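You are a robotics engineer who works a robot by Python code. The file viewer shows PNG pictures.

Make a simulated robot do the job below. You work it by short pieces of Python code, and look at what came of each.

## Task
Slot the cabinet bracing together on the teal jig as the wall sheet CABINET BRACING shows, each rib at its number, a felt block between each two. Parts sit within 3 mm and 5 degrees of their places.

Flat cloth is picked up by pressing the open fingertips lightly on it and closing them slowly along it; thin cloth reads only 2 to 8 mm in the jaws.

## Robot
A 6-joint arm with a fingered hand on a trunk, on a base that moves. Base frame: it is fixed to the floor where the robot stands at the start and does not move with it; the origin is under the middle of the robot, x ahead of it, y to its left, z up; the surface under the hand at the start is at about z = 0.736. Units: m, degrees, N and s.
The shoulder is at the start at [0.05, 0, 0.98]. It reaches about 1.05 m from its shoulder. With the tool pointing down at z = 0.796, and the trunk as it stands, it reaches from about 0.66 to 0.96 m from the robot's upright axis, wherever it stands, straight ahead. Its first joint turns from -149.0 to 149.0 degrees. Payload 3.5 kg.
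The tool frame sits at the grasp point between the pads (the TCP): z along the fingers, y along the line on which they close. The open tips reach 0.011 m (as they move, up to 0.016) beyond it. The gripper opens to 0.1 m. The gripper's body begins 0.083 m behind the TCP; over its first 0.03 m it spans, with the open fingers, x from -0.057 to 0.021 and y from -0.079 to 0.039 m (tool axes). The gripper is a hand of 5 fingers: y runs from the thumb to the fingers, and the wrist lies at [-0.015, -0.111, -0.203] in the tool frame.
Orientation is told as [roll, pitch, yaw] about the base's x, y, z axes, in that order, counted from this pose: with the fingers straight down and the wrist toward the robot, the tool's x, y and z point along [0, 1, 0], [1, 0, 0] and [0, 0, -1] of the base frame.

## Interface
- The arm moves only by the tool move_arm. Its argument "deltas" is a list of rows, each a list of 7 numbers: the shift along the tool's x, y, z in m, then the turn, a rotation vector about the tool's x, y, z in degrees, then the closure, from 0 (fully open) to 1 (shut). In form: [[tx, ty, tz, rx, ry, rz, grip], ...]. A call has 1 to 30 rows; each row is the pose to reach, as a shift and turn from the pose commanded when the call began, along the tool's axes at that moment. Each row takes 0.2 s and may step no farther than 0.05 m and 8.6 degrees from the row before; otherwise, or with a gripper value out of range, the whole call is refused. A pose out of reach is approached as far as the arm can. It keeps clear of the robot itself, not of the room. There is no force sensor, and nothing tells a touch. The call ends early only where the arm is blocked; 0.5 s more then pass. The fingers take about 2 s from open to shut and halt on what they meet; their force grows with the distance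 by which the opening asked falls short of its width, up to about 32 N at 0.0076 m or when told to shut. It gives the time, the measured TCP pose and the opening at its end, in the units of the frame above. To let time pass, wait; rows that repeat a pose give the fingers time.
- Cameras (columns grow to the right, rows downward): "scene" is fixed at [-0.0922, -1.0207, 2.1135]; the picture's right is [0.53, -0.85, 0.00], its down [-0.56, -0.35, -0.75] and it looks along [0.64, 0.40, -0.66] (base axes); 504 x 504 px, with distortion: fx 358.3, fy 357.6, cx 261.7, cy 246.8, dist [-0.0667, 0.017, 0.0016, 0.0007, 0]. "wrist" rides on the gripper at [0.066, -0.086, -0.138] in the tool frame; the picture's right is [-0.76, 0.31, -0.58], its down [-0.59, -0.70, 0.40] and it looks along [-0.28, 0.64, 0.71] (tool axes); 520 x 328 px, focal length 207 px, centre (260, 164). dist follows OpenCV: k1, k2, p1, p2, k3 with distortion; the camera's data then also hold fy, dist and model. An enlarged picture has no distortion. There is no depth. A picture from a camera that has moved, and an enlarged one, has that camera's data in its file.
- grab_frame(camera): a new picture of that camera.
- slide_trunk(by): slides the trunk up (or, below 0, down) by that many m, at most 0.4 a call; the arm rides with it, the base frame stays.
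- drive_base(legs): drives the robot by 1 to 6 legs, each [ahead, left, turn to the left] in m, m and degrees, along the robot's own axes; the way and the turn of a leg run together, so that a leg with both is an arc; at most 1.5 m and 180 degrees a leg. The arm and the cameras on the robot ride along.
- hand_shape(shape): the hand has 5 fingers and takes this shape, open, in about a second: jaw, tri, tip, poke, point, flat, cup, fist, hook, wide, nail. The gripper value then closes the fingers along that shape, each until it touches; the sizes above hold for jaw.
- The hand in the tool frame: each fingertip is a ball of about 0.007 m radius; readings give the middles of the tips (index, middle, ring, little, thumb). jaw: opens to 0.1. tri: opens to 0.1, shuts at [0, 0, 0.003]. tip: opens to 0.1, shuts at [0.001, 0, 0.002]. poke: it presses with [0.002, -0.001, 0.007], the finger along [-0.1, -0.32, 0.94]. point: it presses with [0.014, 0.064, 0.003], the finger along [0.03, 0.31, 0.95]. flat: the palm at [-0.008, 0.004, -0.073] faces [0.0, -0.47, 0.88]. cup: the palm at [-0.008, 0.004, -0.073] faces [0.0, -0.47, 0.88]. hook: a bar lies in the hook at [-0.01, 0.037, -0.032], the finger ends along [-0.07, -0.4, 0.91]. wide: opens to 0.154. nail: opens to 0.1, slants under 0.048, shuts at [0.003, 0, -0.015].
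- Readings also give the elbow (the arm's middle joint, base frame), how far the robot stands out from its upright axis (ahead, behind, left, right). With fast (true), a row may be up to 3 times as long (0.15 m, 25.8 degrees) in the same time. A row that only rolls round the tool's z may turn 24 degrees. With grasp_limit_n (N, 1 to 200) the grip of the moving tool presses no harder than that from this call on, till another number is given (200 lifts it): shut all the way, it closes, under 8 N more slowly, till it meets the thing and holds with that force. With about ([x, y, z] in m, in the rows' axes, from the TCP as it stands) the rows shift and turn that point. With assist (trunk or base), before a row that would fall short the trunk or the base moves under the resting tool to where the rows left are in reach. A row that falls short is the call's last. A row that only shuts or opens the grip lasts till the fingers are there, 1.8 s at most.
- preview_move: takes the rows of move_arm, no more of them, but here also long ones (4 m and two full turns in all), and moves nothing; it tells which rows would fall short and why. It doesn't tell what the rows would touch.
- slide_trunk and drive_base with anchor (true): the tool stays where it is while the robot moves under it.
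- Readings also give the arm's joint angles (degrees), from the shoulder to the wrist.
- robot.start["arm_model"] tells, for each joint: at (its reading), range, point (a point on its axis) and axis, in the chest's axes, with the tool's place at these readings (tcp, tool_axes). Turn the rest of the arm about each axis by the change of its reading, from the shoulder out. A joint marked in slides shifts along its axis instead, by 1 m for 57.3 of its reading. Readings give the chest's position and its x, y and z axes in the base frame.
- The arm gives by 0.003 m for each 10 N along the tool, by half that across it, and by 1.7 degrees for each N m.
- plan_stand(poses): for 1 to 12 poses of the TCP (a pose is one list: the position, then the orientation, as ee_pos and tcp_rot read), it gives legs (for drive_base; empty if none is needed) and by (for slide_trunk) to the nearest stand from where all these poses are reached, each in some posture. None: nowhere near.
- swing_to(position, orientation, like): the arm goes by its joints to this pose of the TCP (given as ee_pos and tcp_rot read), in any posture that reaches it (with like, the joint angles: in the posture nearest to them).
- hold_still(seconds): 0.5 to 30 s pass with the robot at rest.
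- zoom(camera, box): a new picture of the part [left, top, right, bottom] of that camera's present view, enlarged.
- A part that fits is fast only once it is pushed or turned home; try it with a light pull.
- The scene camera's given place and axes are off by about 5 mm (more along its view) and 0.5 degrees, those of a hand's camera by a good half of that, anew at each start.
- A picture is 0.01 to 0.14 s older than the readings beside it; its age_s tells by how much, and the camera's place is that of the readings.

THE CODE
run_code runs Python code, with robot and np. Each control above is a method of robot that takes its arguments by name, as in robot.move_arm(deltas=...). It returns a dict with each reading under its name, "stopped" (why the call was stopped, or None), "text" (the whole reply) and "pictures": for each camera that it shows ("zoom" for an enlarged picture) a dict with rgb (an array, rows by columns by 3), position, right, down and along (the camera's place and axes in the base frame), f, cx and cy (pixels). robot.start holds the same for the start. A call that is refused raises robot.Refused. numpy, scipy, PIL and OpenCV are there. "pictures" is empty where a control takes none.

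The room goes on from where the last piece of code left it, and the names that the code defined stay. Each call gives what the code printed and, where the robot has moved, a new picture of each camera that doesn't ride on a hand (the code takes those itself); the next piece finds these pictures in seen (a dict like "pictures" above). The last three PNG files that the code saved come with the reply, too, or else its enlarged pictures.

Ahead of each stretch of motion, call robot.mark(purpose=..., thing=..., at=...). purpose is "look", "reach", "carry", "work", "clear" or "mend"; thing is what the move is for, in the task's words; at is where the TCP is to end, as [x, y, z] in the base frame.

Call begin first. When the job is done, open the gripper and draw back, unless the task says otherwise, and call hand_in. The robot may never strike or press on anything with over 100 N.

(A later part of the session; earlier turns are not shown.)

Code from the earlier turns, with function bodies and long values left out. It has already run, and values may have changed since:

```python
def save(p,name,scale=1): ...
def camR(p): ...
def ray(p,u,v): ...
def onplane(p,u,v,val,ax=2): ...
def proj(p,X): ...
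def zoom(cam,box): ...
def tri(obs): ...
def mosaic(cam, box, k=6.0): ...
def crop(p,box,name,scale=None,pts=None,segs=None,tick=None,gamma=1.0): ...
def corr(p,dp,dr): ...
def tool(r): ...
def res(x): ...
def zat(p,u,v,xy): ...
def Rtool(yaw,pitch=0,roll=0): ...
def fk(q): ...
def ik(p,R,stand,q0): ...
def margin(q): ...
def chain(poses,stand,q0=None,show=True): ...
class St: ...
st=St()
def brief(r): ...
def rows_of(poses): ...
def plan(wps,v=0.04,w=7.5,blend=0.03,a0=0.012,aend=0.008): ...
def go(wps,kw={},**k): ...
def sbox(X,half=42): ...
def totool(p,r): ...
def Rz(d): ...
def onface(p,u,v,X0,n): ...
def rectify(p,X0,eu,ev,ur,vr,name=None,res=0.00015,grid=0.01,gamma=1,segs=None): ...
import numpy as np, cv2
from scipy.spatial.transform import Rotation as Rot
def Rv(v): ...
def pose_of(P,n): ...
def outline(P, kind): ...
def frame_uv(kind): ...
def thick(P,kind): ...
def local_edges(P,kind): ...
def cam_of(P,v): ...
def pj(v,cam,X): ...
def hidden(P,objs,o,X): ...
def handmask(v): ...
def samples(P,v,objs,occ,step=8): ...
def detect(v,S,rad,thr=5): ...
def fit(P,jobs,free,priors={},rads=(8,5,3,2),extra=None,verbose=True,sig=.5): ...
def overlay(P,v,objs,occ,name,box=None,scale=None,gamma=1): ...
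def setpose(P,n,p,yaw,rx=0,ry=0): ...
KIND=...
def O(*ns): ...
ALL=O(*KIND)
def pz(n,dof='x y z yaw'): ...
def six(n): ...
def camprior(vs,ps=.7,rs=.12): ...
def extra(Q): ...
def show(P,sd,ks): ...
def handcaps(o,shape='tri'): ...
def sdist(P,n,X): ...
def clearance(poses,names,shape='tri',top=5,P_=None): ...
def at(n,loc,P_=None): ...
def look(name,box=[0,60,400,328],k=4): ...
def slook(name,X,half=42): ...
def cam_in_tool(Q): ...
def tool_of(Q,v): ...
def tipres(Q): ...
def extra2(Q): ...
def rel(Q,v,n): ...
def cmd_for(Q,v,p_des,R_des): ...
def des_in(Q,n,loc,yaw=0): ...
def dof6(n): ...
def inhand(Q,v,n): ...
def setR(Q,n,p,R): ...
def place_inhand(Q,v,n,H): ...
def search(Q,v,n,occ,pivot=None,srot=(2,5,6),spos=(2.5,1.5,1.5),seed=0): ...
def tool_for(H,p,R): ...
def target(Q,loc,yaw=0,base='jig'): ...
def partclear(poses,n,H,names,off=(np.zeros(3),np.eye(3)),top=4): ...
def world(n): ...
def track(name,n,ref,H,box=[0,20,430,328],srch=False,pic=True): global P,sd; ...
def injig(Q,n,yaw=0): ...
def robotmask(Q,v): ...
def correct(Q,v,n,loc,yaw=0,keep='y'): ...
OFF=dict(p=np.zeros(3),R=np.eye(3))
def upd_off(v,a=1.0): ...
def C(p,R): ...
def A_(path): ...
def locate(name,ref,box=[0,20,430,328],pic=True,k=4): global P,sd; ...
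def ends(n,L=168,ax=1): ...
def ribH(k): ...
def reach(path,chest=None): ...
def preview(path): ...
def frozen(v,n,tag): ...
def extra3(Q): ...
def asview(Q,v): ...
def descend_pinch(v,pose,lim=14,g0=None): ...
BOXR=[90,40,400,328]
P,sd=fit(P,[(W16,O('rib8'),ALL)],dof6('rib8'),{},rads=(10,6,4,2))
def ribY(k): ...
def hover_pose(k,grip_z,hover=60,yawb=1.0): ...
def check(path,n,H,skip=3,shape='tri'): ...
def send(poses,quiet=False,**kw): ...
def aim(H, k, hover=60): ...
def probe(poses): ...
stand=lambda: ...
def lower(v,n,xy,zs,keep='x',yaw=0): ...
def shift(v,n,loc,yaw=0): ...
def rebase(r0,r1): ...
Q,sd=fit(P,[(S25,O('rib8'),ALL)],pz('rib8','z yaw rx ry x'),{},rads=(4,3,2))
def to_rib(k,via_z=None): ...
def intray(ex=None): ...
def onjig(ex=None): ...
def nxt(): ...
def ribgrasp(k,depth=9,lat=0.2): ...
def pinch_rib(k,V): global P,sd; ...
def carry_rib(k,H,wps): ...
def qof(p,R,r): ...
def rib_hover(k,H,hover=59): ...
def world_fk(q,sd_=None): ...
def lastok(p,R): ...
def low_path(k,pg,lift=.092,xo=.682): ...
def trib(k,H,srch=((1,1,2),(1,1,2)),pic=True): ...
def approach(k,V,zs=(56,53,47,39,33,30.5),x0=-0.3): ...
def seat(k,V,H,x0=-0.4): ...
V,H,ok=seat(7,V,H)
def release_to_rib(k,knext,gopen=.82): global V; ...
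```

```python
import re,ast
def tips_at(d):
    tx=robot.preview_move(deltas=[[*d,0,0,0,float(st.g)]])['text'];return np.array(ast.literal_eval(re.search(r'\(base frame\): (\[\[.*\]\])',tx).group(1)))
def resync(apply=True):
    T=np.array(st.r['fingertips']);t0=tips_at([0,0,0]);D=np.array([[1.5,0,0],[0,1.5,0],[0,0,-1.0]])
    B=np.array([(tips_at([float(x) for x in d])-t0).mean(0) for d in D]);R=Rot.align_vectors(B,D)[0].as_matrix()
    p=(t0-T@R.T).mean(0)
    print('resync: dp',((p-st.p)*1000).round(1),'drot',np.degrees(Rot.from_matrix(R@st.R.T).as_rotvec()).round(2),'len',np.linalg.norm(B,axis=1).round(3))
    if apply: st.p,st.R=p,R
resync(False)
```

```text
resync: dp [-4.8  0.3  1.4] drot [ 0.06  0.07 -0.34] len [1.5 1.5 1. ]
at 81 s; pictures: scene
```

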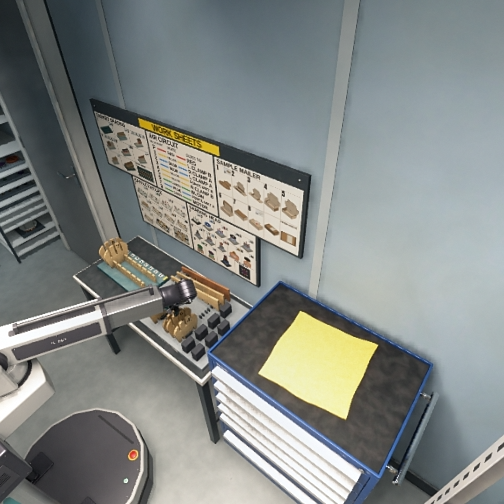

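```python
resync();V['cmd']=(st.p.copy(),st.R.copy())
OFF['p']=np.array([.0005,0,-.0005]);OFF['R']=np.eye(3)
def pinch_rib(k,V):
    global P,sd
    n='rib%d'%k
    pg,Rg=descend_pinch(V,ribgrasp(k))
    V=locate(nxt(),intray(n)+onjig(),box=BOXR,pic=False)
    P,sd=fit(P,[(V,O(n),ALL)],dof6(n),{n+'.z':(P[n+'.z'],.3)},rads=(10,6,4,2));t,e=rel(P,V,n);print('tool in part',t,e)
    overlay(P,V,O(n),ALL,'z2.png',box=[250,450,900,950],scale=1)
    assert abs(t[0]+16.8)<2.8 and abs(t[1])<2.5 and .003<st.r['gripper_width']<.011
    return V,inhand(P,V,n)
def rib_hover(k,H,hover=59):
    t=-H[1].T@H[0]*1000
    p,R=des_in(P,'jig',[t[0],ribY(k),hover+t[2]],90);Rj=pose_of(P,'jig')[1]
    return C(p,Rot.from_rotvec(Rj@np.radians([1.2,-.8,0])).as_matrix()@Rz(2.5)@R)
V,H=pinch_rib(6,V);pg=st.p.copy()
path=carry_rib(6,H,low_path(6,pg))
r=send(path);print(r['fingertips'])
V,H=trib(6,H,((3,3,3),(1.5,1.5,2)))
```

```text
resync: dp [-4.8  0.3  1.4] drot [ 0.06  0.07 -0.34] len [1.5 1.5 1. ]
t 82.2 pos [0.5307, -0.1932, 0.8805] rot [-0.4, 0.2, 83.9] w 0.0201 q [27.8, 81.0, 0.0, 10.3, 34.0, -95.2, -113.1] chest [-0.0931, -0.0005, 1.1868] stopped None
   meas-cmd mm [-0.5  0.3  1.3] deg [ 0.   -0.43  0.1 ]
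t 83.9 pos [0.5306, -0.193, 0.8805] rot [-0.4, 0.2, 83.9] w 0.0049 q [27.8, 81.0, 0.0, 10.3, 34.0, -95.2, -113.1] chest [-0.093, -0.0005, 1.1868] stopped None
   meas-cmd mm [-0.6  0.5  1.3] deg [ 0.   -0.43  0.1 ]
[[0.0094, 0.0105, 0.003], [-0.0091, 0.009, 0.004], [-0.0245, -0.0177, -0.0439], [-0.0327, -0.017, -0.0529], [0.0008, -0.0093, 0.0022]]
W33/tA 31/38 med 0.50 in 100%; W33/tB 19/19 med 0.55 in 100%; W33/sp 11/11 med 0.47 in 100%; W33/rib1 20/22 med 0.31 in 80%; W33/rib2 25/25 med 0.28 in 84%; W33/rib3 75/79 med 0.23 in 85%; W33/rib4 178/192 med 0.37 in 92%; W33/rib5 124/127 med 0.23 in 96%; W33/jig 49/49 med 0.05 in 96%; W33/r1 37/39 med 0.34 in 95%; W33/r2 40/42 med 0.33 in 90%; W33/rib7 128/135 med 0.42 in 85%; W33/rib8 44/44 med 0.66 in 61%
vW33.0 1.38(0.14), vW33.1 0.15(0.07), vW33.2 0.59(0.09), vW33.3 -0.03(0.01), vW33.4 -0.05(0.02), vW33.5 0.04(0.02)
W33/rib6 79/84 med 0.21 in 85%
tool in part [-15.4302   0.3409 121.9032] [-0.357   1.0858 91.7573]
22 rows
boom 0.656..0.771 (0.480..0.811), wrist bend 73..99 (115)
part clear mm: [('r2', 9.3), ('r1', 9.8), ('rib5', 11.1), ('tA', 17.6)]
clear mm: [('rib7', 'middle', 43.1), ('rib7', 'index', 45.8), ('rib7', 'thumb', 53.7), ('rib4', 'thumb', 59.3), ('rib4', 'index', 65.8)]
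t 89.3 pos [0.6834, 0.3525, 0.9407] rot [-0.8, -1.1, 85.3] w 0.0043 q [-18.1, 86.6, 0.0, 16.3, 36.3, -72.9, -74.5] chest [-0.0916, 0.0026, 1.1865] stopped None
   meas-cmd mm [-0.8 -0.9  0.3] deg [-0.06  0.06  0.06]
[[0.0081, 0.0097, 0.0033], [-0.0087, 0.0063, 0.004], [-0.0228, -0.0207, -0.0549], [-0.0328, -0.0172, -0.0631], [0.0003, -0.01, 0.003]]
W34/jig 150/152 med 0.08 in 100%; W34/r1 83/86 med 0.24 in 89%; W34/r2 110/111 med 0.39 in 91%; W34/rib7 7/10 med 0.86 in 57%; W34/rib8 54/54 med 0.36 in 91%
vW34.0 1.88(0.30), vW34.1 0.01(0.37), vW34.2 1.95(0.27), vW34.3 0.11(0.07), vW34.4 -0.06(0.06), vW34.5 0.18(0.03)
search 0.8885346116447694
W34/rib6 113/114 med 0.18 in 90%
tool in part [-15.4867   1.1954 122.1536] [-2.049   0.7363 97.4556]
in jig [-4.28  0.3  58.04] [ 1.95  1.48 -4.87]
at 89 s; pictures: scene, z2.png, z1.png
```

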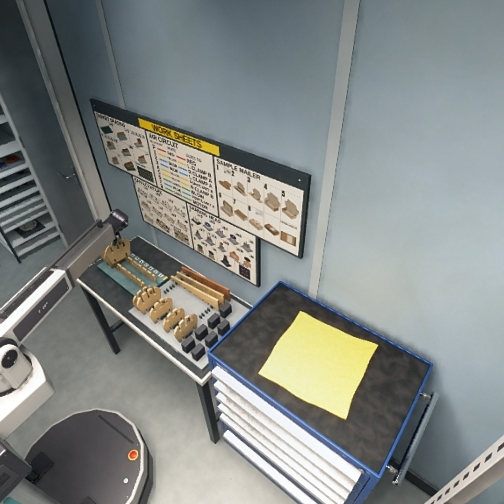

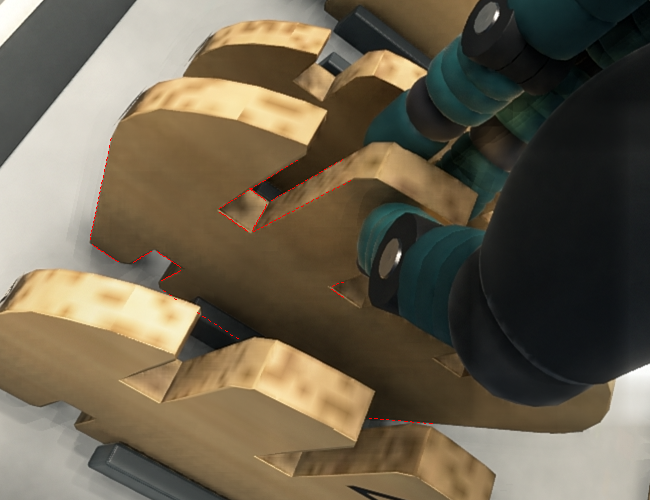

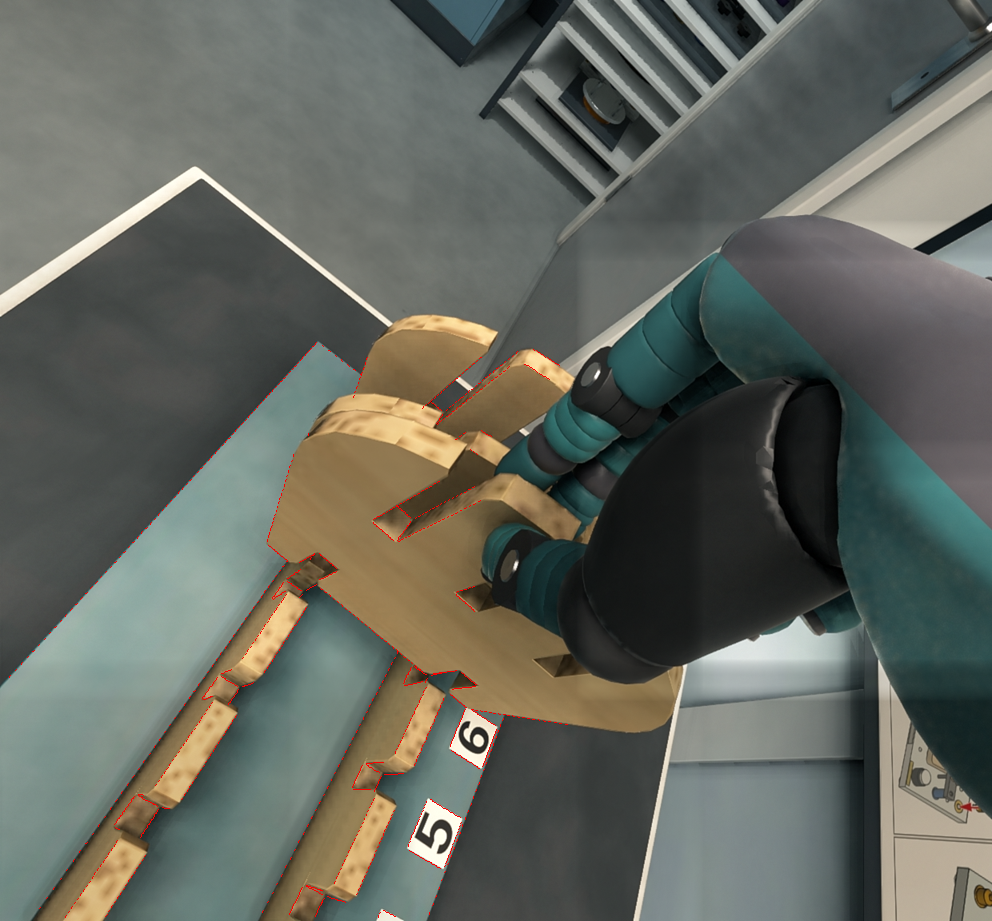

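```python
def approach(k,V,zs=(57,54,47,39,33,30.5),x0=-0.5):
    n='rib%d'%k
    clearance([(*tool_for(inhand(P,V,n),*target(P,[0,ribY(k),0])),.93)],world(n),top=3)
    return lower(V,n,(x0,ribY(k)),zs,keep='')
r=approach(6,V,zs=(58,56,53,47,39,33,30.5));V,H=trib(6,H)
```

```text
clear mm: [('rib7', 'middle', 2.4), ('rib7', 'index', 12.0), ('rib7', 'middle1', 12.9)]
t 91.1 pos [0.6817, 0.3558, 0.9211] rot [-2.6, 0.4, 90.2] w 0.0031 q [-18.7, 85.4, 0.0, 16.9, 35.3, -73.5, -79.2] chest [-0.0946, 0.0014, 1.1863] stopped None
   meas-cmd mm [-3.6 -0.3  8.5] deg [ 0.57 -0.53  0.07]
W35/jig 145/153 med 0.57 in 72%; W35/r1 88/94 med 0.68 in 65%; W35/r2 106/114 med 0.88 in 55%; W35/rib7 8/8 med 0.41 in 88%; W35/rib8 40/42 med 0.61 in 75%
vW35.0 -8.11(0.38), vW35.1 -2.03(0.37), vW35.2 1.80(0.31), vW35.3 -0.20(0.08), vW35.4 1.36(0.08), vW35.5 -0.53(0.04)
search 0.30192580101372596
W35/rib6 35/113 med 0.55 in 63%
tool in part [-12.8944   4.686  121.9295] [-1.0759  2.8877 94.0569]
in jig [-4.01  4.24 38.56] [ 3.13 -2.79  3.17]
at 91 s; pictures: scene, z1.png
```

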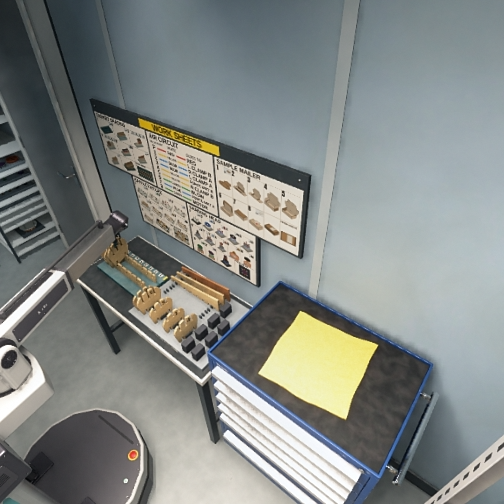

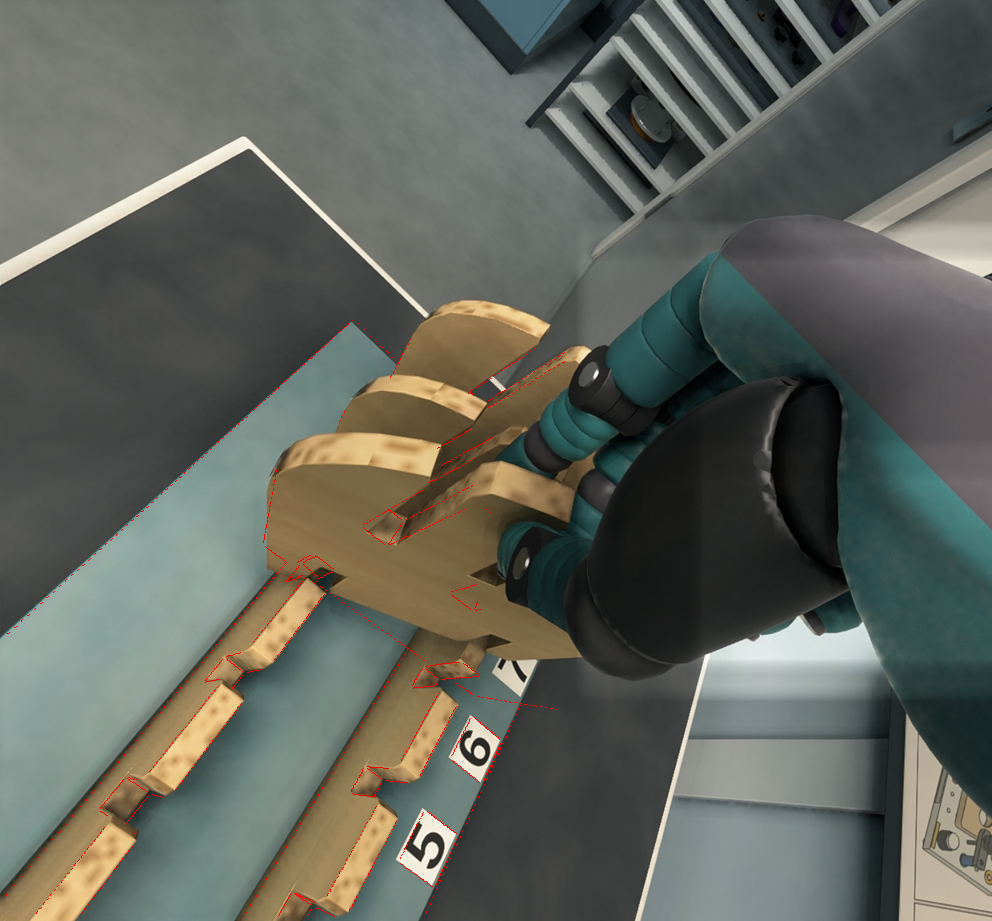

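```python
print(st.r['fingertips'])
nm=V['name']
for i in range(6): P['v%s.%d'%(nm,i)]=0
P,sd=fit(P,[(V,O('jig','r1','r2','rib8'),O('jig','r1','r2','rib8','rib7'))],six('v'+nm),{k:(0,1. if i<3 else .2) for i,k in enumerate(six('v'+nm))},rads=(12,8,4,2));show(P,sd,six('v'+nm))
setR(P,'rib6',*target(P,[0,ribY(6)+7,49],15))
P,s=search(P,V,'rib6',O('rib6'),srot=(4,4,6),spos=(4,4,5));print(s)
P,s=search(P,V,'rib6',O('rib6'),srot=(2,2,2),spos=(2,2,3),seed=1);print(s)
P,sd=fit(P,[(V,O('rib6'),ALL)],dof6('rib6'),{},rads=(6,4,2,2));print(rel(P,V,'rib6'));print(injig(P,'rib6'));ends('rib6',34,0)
overlay(P,V,O('rib6','r1','r2','jig','rib7','rib8'),ALL,'z1.png',box=[200,350,950,1000])
S=slook('S35',at('jig',[0,63,80]),42);robotmask(P,S)
u=pj(S,cam_of(P,S),at('rib6',[0,0,70])[None])[0]
overlay(P,S,O('rib6','r1','r2','jig'),ALL,'z2.png',box=[u[0]-150,u[1]-130,u[0]+150,u[1]+130])
crop(V,[550,500,850,850],'z3.png',tick=0,gamma=.55)
```

```text
[[0.0085, 0.0086, 0.0026], [-0.0098, -0.0022, -0.0017], [-0.0228, -0.0207, -0.0549], [-0.0328, -0.0172, -0.0631], [-0.0014, -0.0079, 0.0028]]
W35/jig 151/182 med 1.61 in 40%; W35/r1 102/115 med 1.03 in 45%; W35/r2 108/145 med 0.91 in 55%; W35/rib8 40/42 med 0.47 in 78%
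vW35.0 -5.14(0.37), vW35.1 -1.89(0.36), vW35.2 1.10(0.32), vW35.3 -0.07(0.08), vW35.4 0.89(0.07), vW35.5 -0.23(0.04)
0.827051430897263
0.8260705042564165
W35/rib6 94/96 med 0.16 in 91%
(array([-10.4053,  -0.8235, 117.8852]), array([ 2.1089,  1.3171, 81.2072]))
(array([-1.1925, 72.2284, 44.9296]), array([ 0.3801, -5.7417, 16.1033]))
ends [array([-33.7,  62.8,  41.5]), array([31.3, 81.6, 48.3])]
at 91 s; pictures: z1.png, z2.png, z3.png
```

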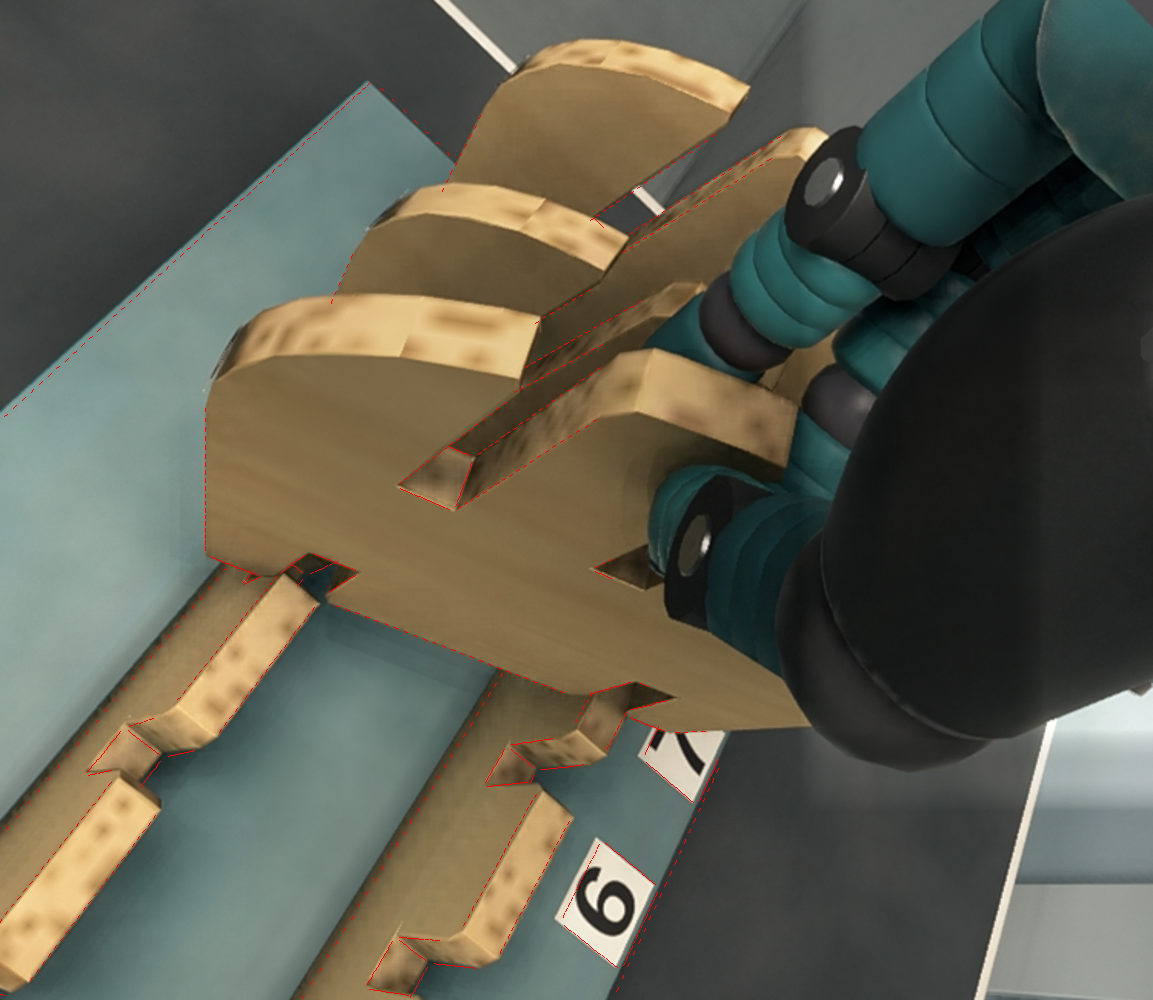

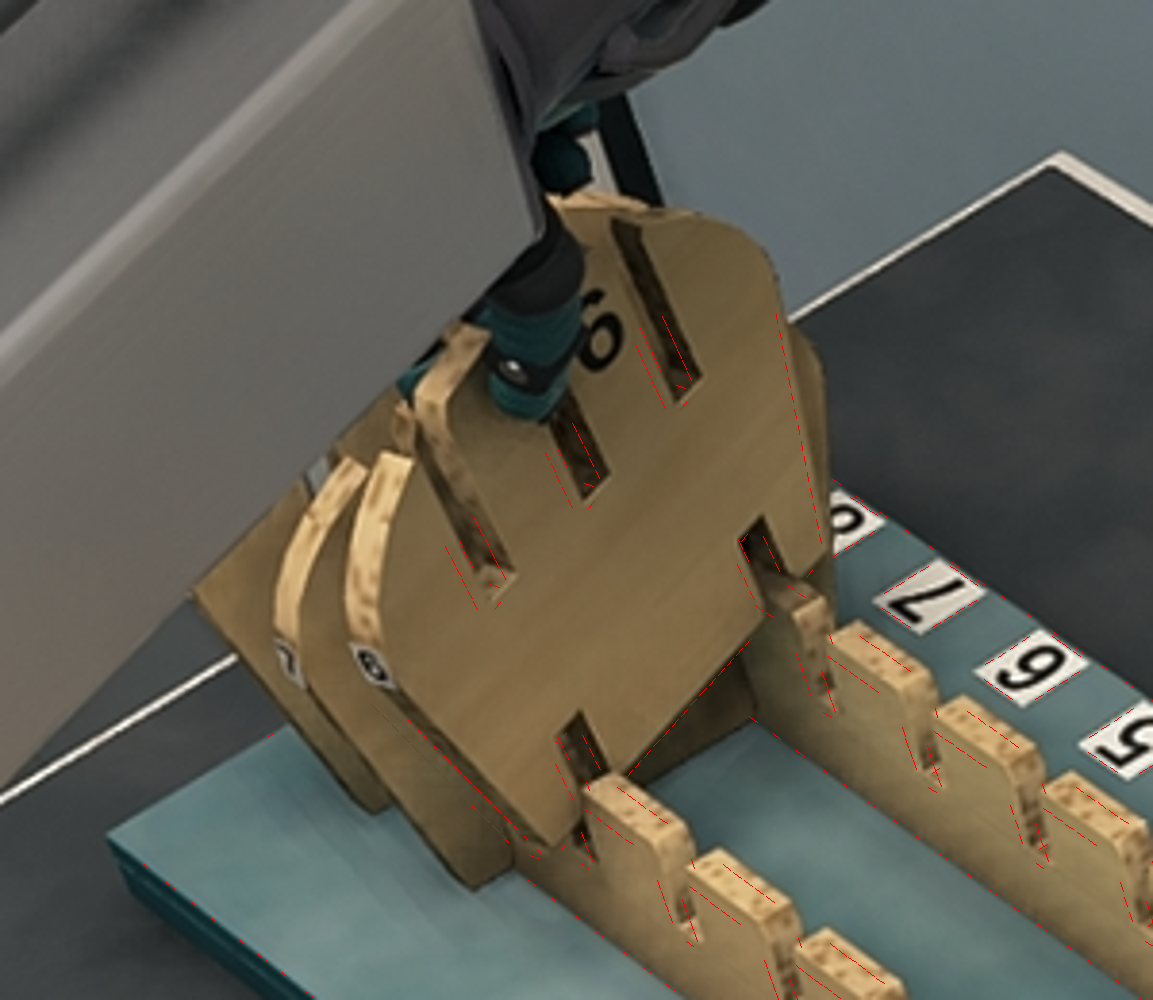

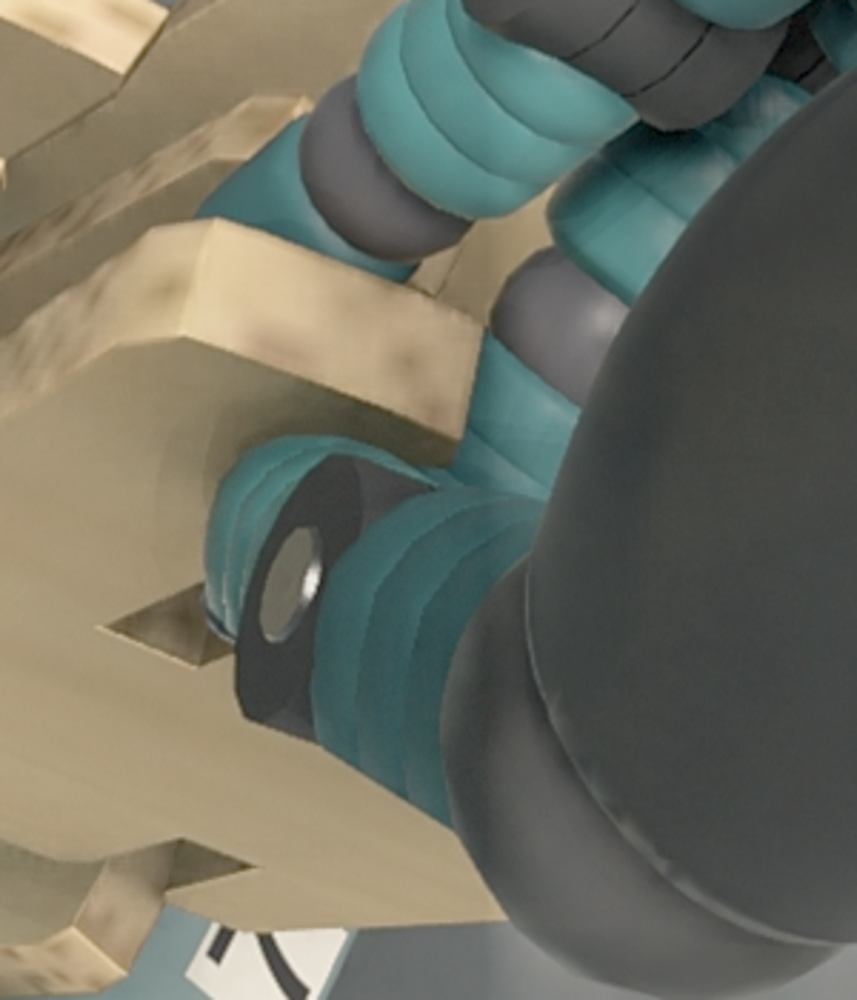

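```python
H=inhand(P,V,'rib6')
for i in range(6): P['v%s.%d'%(nm,i)]=0
P,sd=fit(P,[(V,O('jig'),ALL)],six('v'+nm),{k:(0,1. if i<3 else .2) for i,k in enumerate(six('v'+nm))},rads=(12,8,4,2));show(P,sd,six('v'+nm))
place_inhand(P,V,'rib6',H);print(injig(P,'rib6'));ends('rib6',34,0)
Q,sd=fit(P,[(V,O('r1','r2'),ALL),(S,O('r1','r2'),ALL)],pz('r1','x z ry rx')+pz('r2','x z ry rx'),{},rads=(8,5,3,2));print(injig(Q,'r1'),injig(Q,'r2'))
pa,Ra=tool_of(P,V);print(pa,st.p)
piv=at('rib6',[-34,0,0])
def turned(dz,a): return (piv+Rz(a)@(pa-piv)+[0,0,dz]+OFF['p'],Rz(a)@st.R,1)
path=[turned(0,0),turned(.005,-2),turned(.011,-4),turned(.016,-6)]
clearance(A_(path),world('rib6'),top=3);print([p for p,_,_ in path])
```

```text
W35/jig 168/168 med 0.10 in 100%
vW35.0 0.94(0.65), vW35.1 0.11(0.52), vW35.2 0.95(0.31), vW35.3 0.13(0.09), vW35.4 0.13(0.10), vW35.5 0.06(0.08)
(array([ 0.8089, 72.2207, 46.3759]), array([ 0.2696, -4.9414, 16.3026]))
ends [array([-31.7,  62.7,  43.4]), array([33.3, 81.7, 49.3])]
W35/r1 106/106 med 0.38 in 75%; W35/r2 49/113 med 0.47 in 78%; S35/r1 59/59 med 0.32 in 92%; S35/r2 25/45 med 0.70 in 72%
(array([33.931 , -0.3959, -6.3492]), array([-0.0287,  2.61  ,  0.1549])) (array([-30.5151,   0.4063,  -6.3608]), array([ 0.0664, -3.4128, -0.002 ]))
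[0.6809 0.356  0.923 ] [0.6853 0.3561 0.9126]
clear mm: [('rib7', 'middle', 28.3), ('rib7', 'index', 32.0), ('rib7', 'thumb', 41.9)]
[array([0.6814, 0.356 , 0.9225]), array([0.6814, 0.3555, 0.9275]), array([0.6814, 0.355 , 0.9335]), array([0.6814, 0.3545, 0.9385])]
at 91 s; pictures: none, as the robot has not moved
```

```python
robot.mark(purpose='mend',thing='rib 6',at=path[-1][0].round(4).tolist())
r=send(path);print(r['fingertips'])
V=locate(nxt(),['jig'],box=BOXR,pic=False)
place_inhand(P,V,'rib6',H)
P,s=search(P,V,'rib6',O('rib6'),srot=(4,4,6),spos=(3,3,3));print(s)
P,sd=fit(P,[(V,O('rib6'),ALL)],dof6('rib6'),{},rads=(6,4,2,2));print(rel(P,V,'rib6'));print(injig(P,'rib6'));ends('rib6',34,0);H=inhand(P,V,'rib6')
S=slook('S36',at('jig',[0,30,60]),42);robotmask(P,S)
Q,sd=fit(P,[(V,O('r1','r2'),ALL),(S,O('r1','r2'),ALL)],pz('r1','x z ry rx')+pz('r2','x z ry rx'),{},rads=(5,3,2));print(injig(Q,'r1'),injig(Q,'r2'))
overlay(P,V,O('rib6','r1','r2','jig','rib7','rib8'),ALL,'z1.png',box=[200,350,950,1000])
overlay(P,S,O('rib6','r1','r2','jig'),ALL,'z2.png')
```

```text
t 92.4 pos [0.6802, 0.3547, 0.9393] rot [-2.0, 1.0, 84.0] w 0.0009 q [-19.0, 86.8, 0.0, 16.1, 33.5, -71.5, -72.4] chest [-0.0916, 0.0007, 1.1863] stopped None
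   meas-cmd mm [-1.2  0.2  0.8] deg [-0.03  0.07 -0.14]
[[0.0095, 0.0102, 0.0029], [-0.0087, 0.0001, -0.0007], [-0.0228, -0.0207, -0.0549], [-0.0328, -0.0172, -0.0631], [-0.0015, -0.0072, 0.0015]]
W36/jig 165/166 med 0.07 in 99%
vW36.0 0.73(0.89), vW36.1 0.52(0.71), vW36.2 0.38(0.41), vW36.3 0.04(0.12), vW36.4 -0.03(0.13), vW36.5 0.06(0.09)
0.8696243102574246
W36/rib6 102/105 med 0.22 in 87%
(array([ -9.9078,  -1.9133, 118.1949]), array([-2.5887,  0.5412, 81.3204]))
(array([-11.6048,  66.7886,  60.9841]), array([-0.1876,  0.5499,  9.8988]))
ends [array([-45.1,  60.9,  61.3]), array([21.9, 72.6, 60.7])]
W36/r1 97/97 med 0.32 in 82%; W36/r2 112/116 med 0.25 in 87%; S36/r1 55/58 med 0.30 in 93%; S36/r2 46/47 med 0.16 in 91%
(array([34.1894, -0.3629, -7.2577]), array([ 0.0685, -0.077 ,  0.1556])) (array([-33.8415,  -0.0181,  -7.6053]), array([-0.004 ,  0.2403, -0.    ]))
at 92 s; pictures: scene, z1.png, z2.png
```

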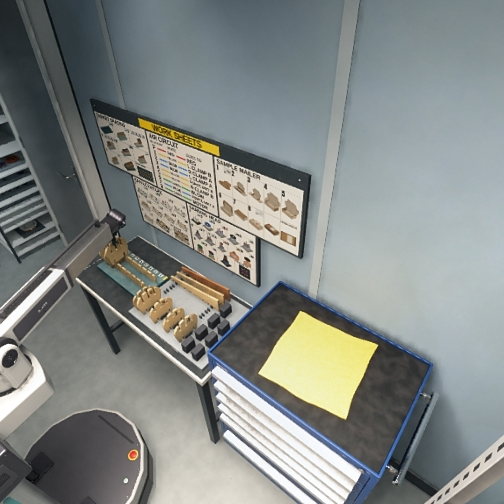

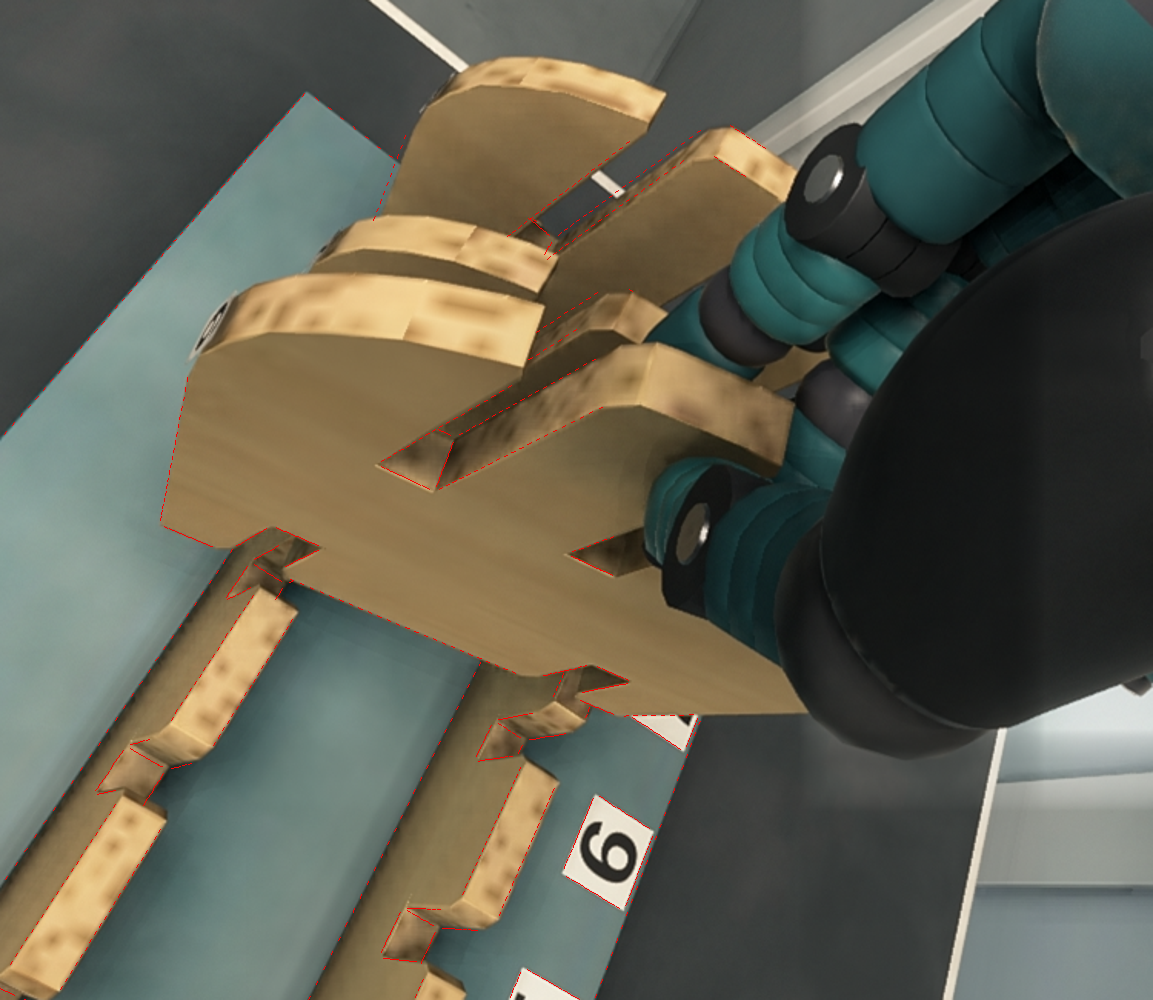

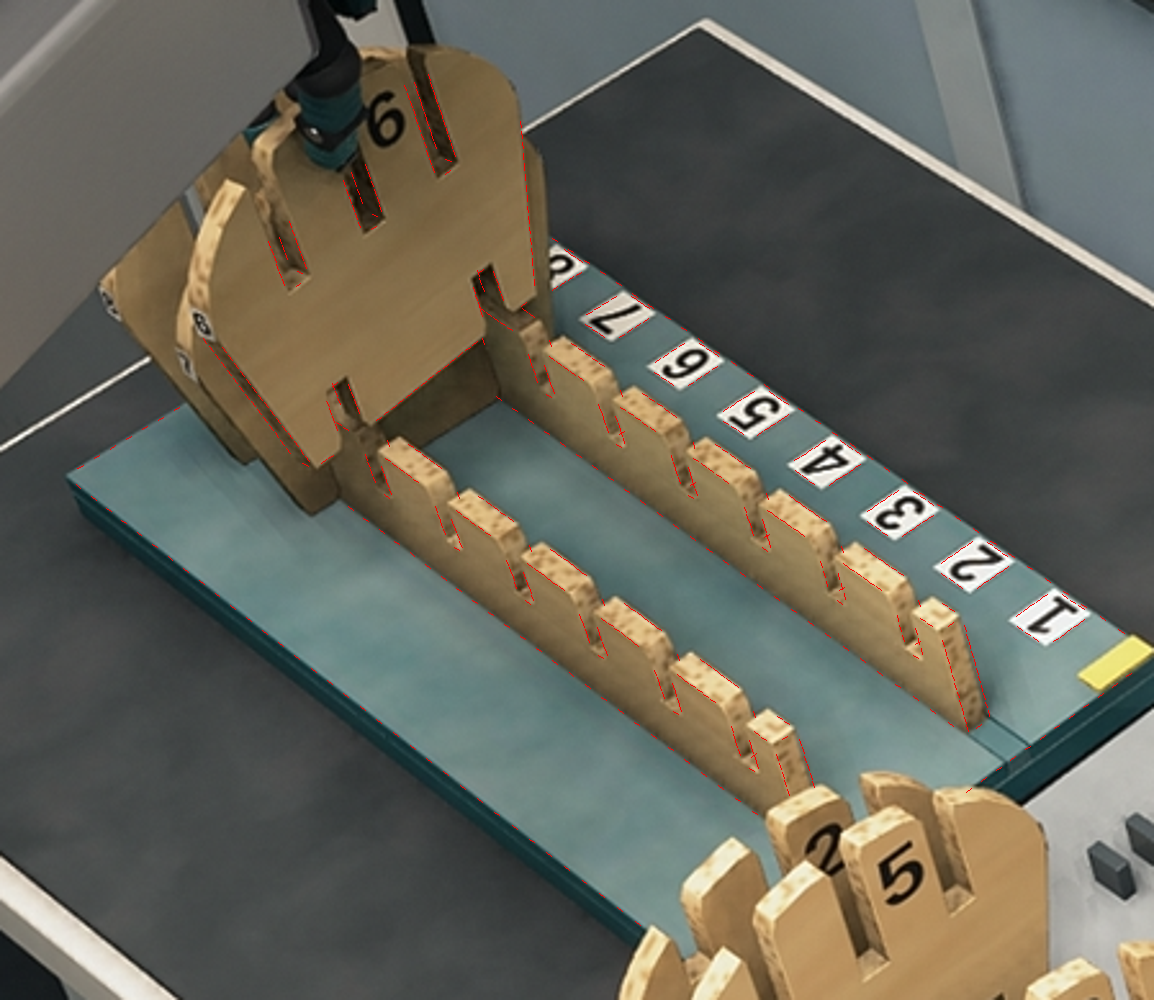

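```python
clearance([(*tool_for(H,*target(P,[0,ribY(6),0])),.93)],world('rib6'),top=4)
pc,Rc=correct(P,V,'rib6',[0,ribY(6),55],keep='')
r=go([(pc,Rc,None)],v=.008,w=3,a0=.004,aend=.003);print(r['fingertips'])
V,H=trib(6,H,((2,2,3),(1.5,1.5,2)))
```

```text
clear mm: [('rib7', 'middle', 4.8), ('rib7', 'middle1', 9.2), ('rib7', 'index', 9.8), ('rib7', 'index1', 12.7)]
t 93.7 pos [0.6907, 0.3511, 0.9327] rot [-2.4, 0.5, 74.3] w 0.0022 q [-19.0, 86.2, 0.0, 15.5, 31.1, -65.3, -64.1] chest [-0.0916, 0.0007, 1.1863] stopped None
   meas-cmd mm [-0.3  0.5  0.3] deg [0.24 0.12 0.07]
[[0.0095, 0.0102, 0.0029], [-0.0108, -0.001, -0.0008], [-0.0228, -0.0207, -0.0549], [-0.0328, -0.0172, -0.0631], [-0.0033, -0.0067, 0.0027]]
W37/jig 160/165 med 0.17 in 98%; W37/r1 92/92 med 0.30 in 84%; W37/r2 106/106 med 0.34 in 88%; W37/rib7 44/52 med 0.55 in 57%; W37/rib8 99/103 med 0.77 in 66%
vW37.0 0.03(0.23), vW37.1 -0.56(0.30), vW37.2 2.38(0.24), vW37.3 -0.06(0.06), vW37.4 0.07(0.05), vW37.5 -0.21(0.03)
search 0.8988117815193414
W37/rib6 104/104 med 0.18 in 86%
tool in part [-11.5145  -1.4607 119.3562] [-1.111   1.008  85.0726]
in jig [ 5.22 -0.18 52.91] [ 0.33 -1.62 -3.56]
at 94 s; pictures: scene, z1.png
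```

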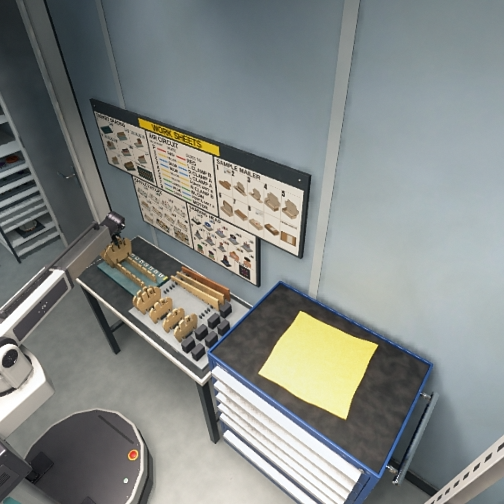

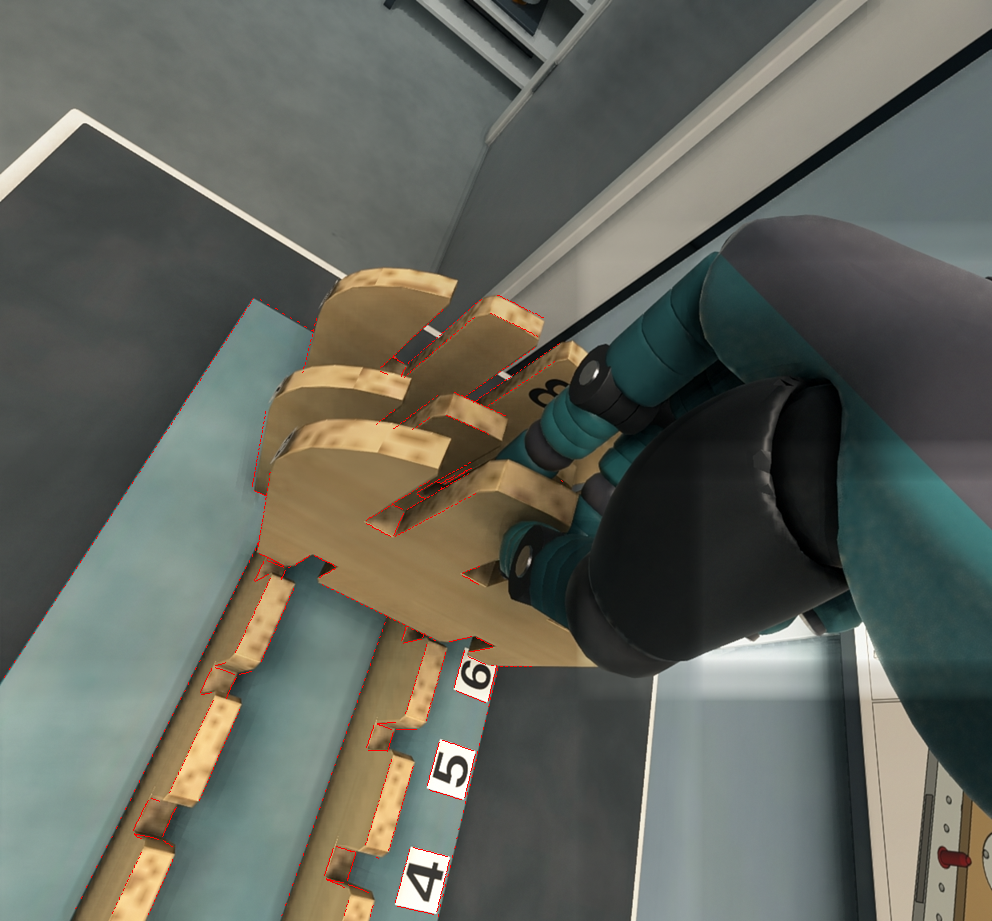

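```python
ps=[(*correct(P,V,'rib6',[1.0,ribY(6),z],keep='x'),1) for z in (53.5,52.5,49.5,46.5)]
r=send(ps);print(r['fingertips'])
V,H=trib(6,H,((2,2,3),(1.5,1.5,2)))
```

```text
t 94.8 pos [0.6907, 0.3499, 0.9271] rot [-0.9, 1.2, 77.8] w 0.0022 q [-18.6, 85.9, 0.0, 16.1, 32.4, -68.3, -67.0] chest [-0.0916, 0.0007, 1.1863] stopped None
   meas-cmd mm [ 0.5 -0.1  0.8] deg [-0.34  0.14 -0.01]
[[0.0095, 0.0102, 0.0029], [-0.0108, -0.001, -0.0008], [-0.0228, -0.0207, -0.0549], [-0.0328, -0.0172, -0.0631], [-0.0033, -0.0067, 0.0027]]
W38/jig 160/160 med 0.21 in 98%; W38/r1 92/93 med 0.32 in 88%; W38/r2 111/112 med 0.37 in 91%; W38/rib7 41/48 med 0.69 in 61%; W38/rib8 80/81 med 0.79 in 72%
vW38.0 -0.81(0.25), vW38.1 -0.47(0.33), vW38.2 0.06(0.24), vW38.3 0.04(0.07), vW38.4 0.12(0.05), vW38.5 -0.25(0.03)
search 0.8542459816907076
W38/rib6 102/103 med 0.17 in 87%
tool in part [-11.48    -1.4776 118.413 ] [-1.2323  0.9088 84.8546]
in jig [ 1.22 -1.66 47.92] [0.02 0.   0.2 ]
at 95 s; pictures: scene, z1.png
```

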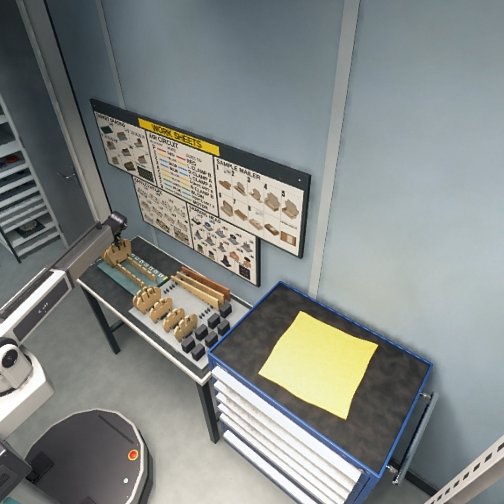

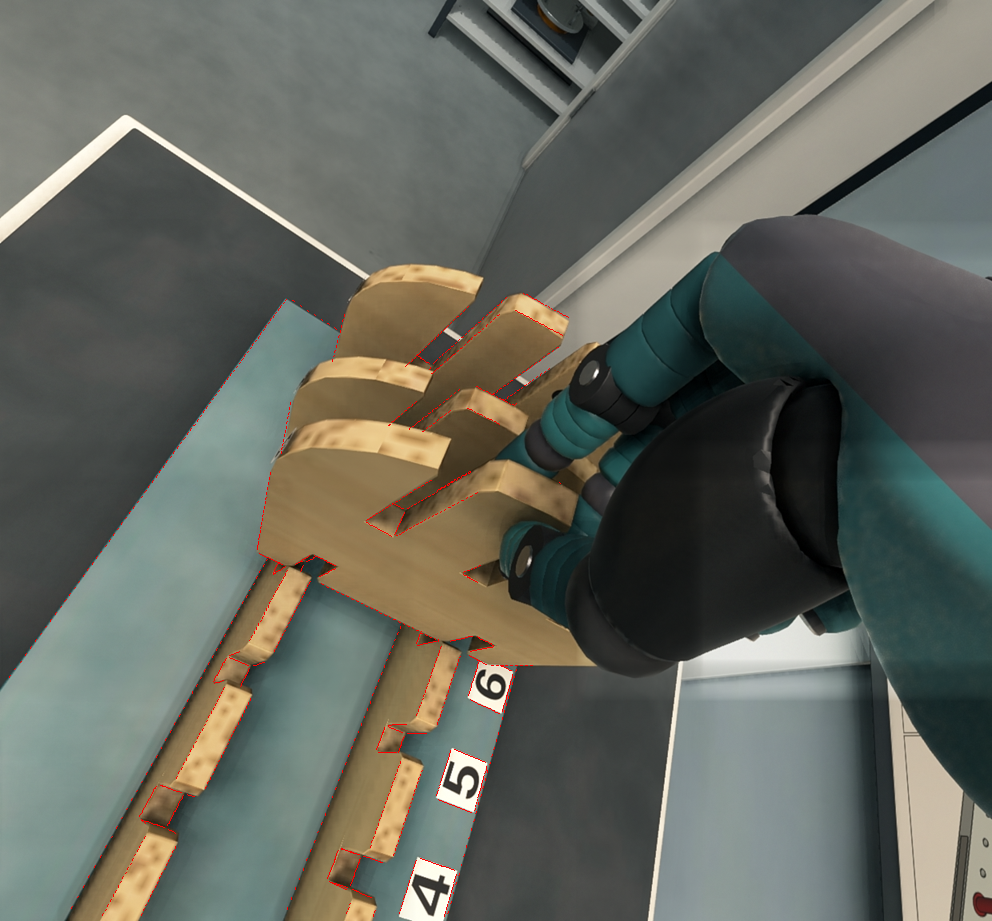

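```python
r=send([(*shift(V,'rib6',[0,ribY(6),z]),1) for z in (47,42,35,30.5)]);print(r['fingertips'])
V,H=trib(6,H,((2,2,3),(1.5,1.5,2)))
```

```text
t 96.1 pos [0.6889, 0.352, 0.9081] rot [-1.0, 1.1, 77.6] w 0.0005 q [-18.9, 84.5, 0.0, 16.2, 32.6, -66.9, -67.6] chest [-0.0916, 0.0007, 1.1863] stopped None
   meas-cmd mm [-0.3  0.2 -0.8] deg [-0.26  0.03 -0.21]
[[0.0095, 0.0102, 0.0029], [-0.0086, -0.0017, -0.0003], [-0.0228, -0.0207, -0.0549], [-0.0328, -0.0172, -0.0631], [0.0001, -0.007, 0.0023]]
W39/jig 160/161 med 0.19 in 100%; W39/r1 69/97 med 0.64 in 68%; W39/r2 110/110 med 0.19 in 92%; W39/rib7 39/45 med 0.73 in 54%; W39/rib8 66/67 med 0.54 in 80%
vW39.0 -0.92(0.23), vW39.1 0.48(0.28), vW39.2 -0.23(0.19), vW39.3 0.18(0.06), vW39.4 0.13(0.05), vW39.5 -0.10(0.03)
search 0.8162124609331232
W39/rib6 99/101 med 0.24 in 86%
tool in part [ -8.472   -1.5984 118.3511] [-0.1498  0.954  82.0213]
in jig [-1.08  1.33 30.01] [ 0.1  -1.08  2.97]
at 96 s; pictures: scene, z1.png
```

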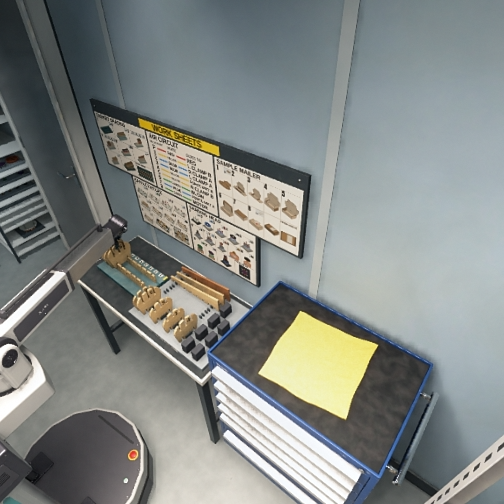

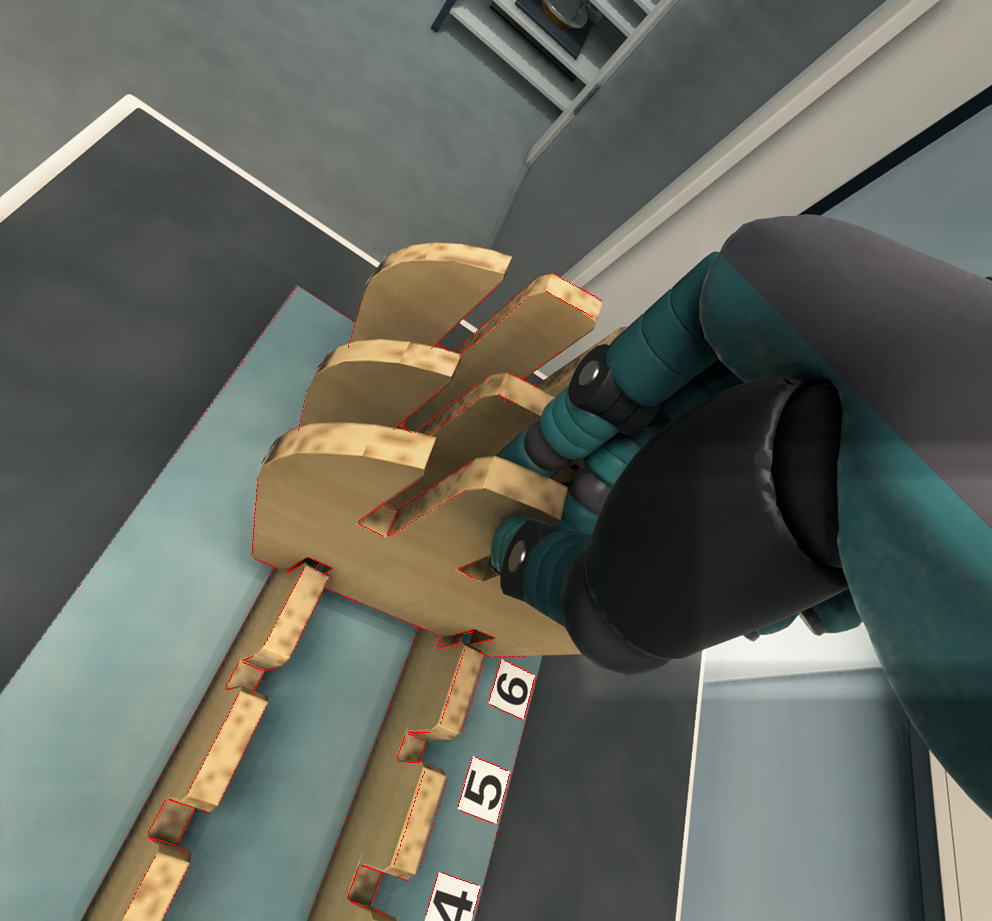

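```python
ps=[(*correct(P,V,'rib6',[-0.3,ribY(6),z],keep='x'),1) for z in (29.5,28,25,22.5)]
r=send(ps);print(r['fingertips'])
V,H=trib(6,H,((2,2,3),(1.5,1.5,2)))
```

```text
t 97.3 pos [0.6914, 0.3509, 0.9007] rot [0.0, 1.2, 75.1] w 0.0003 q [-18.8, 84.0, 0.0, 16.3, 32.3, -66.0, -65.1] chest [-0.0917, 0.0006, 1.1863] stopped None
   meas-cmd mm [-0.6  0.3 -0.9] deg [-0.23 -0.05  0.24]
[[0.0095, 0.0102, 0.0029], [-0.0086, -0.0017, -0.0003], [-0.0228, -0.0207, -0.0549], [-0.0328, -0.0172, -0.0631], [-0.0003, -0.0074, 0.0028]]
W40/jig 154/154 med 0.22 in 100%; W40/r1 92/93 med 0.38 in 80%; W40/r2 100/100 med 0.25 in 91%; W40/rib7 51/57 med 0.45 in 61%; W40/rib8 78/80 med 0.52 in 78%
vW40.0 -0.32(0.21), vW40.1 0.88(0.29), vW40.2 0.15(0.20), vW40.3 0.25(0.06), vW40.4 0.07(0.05), vW40.5 -0.02(0.02)
search 0.7718166401783527
W40/rib6 95/97 med 0.19 in 85%
tool in part [ -8.5568  -1.6343 118.4135] [-0.6491  0.6418 81.7075]
in jig [-0.85  0.16 22.93] [-0.11  0.57  0.67]
at 97 s; pictures: scene, z1.png
```

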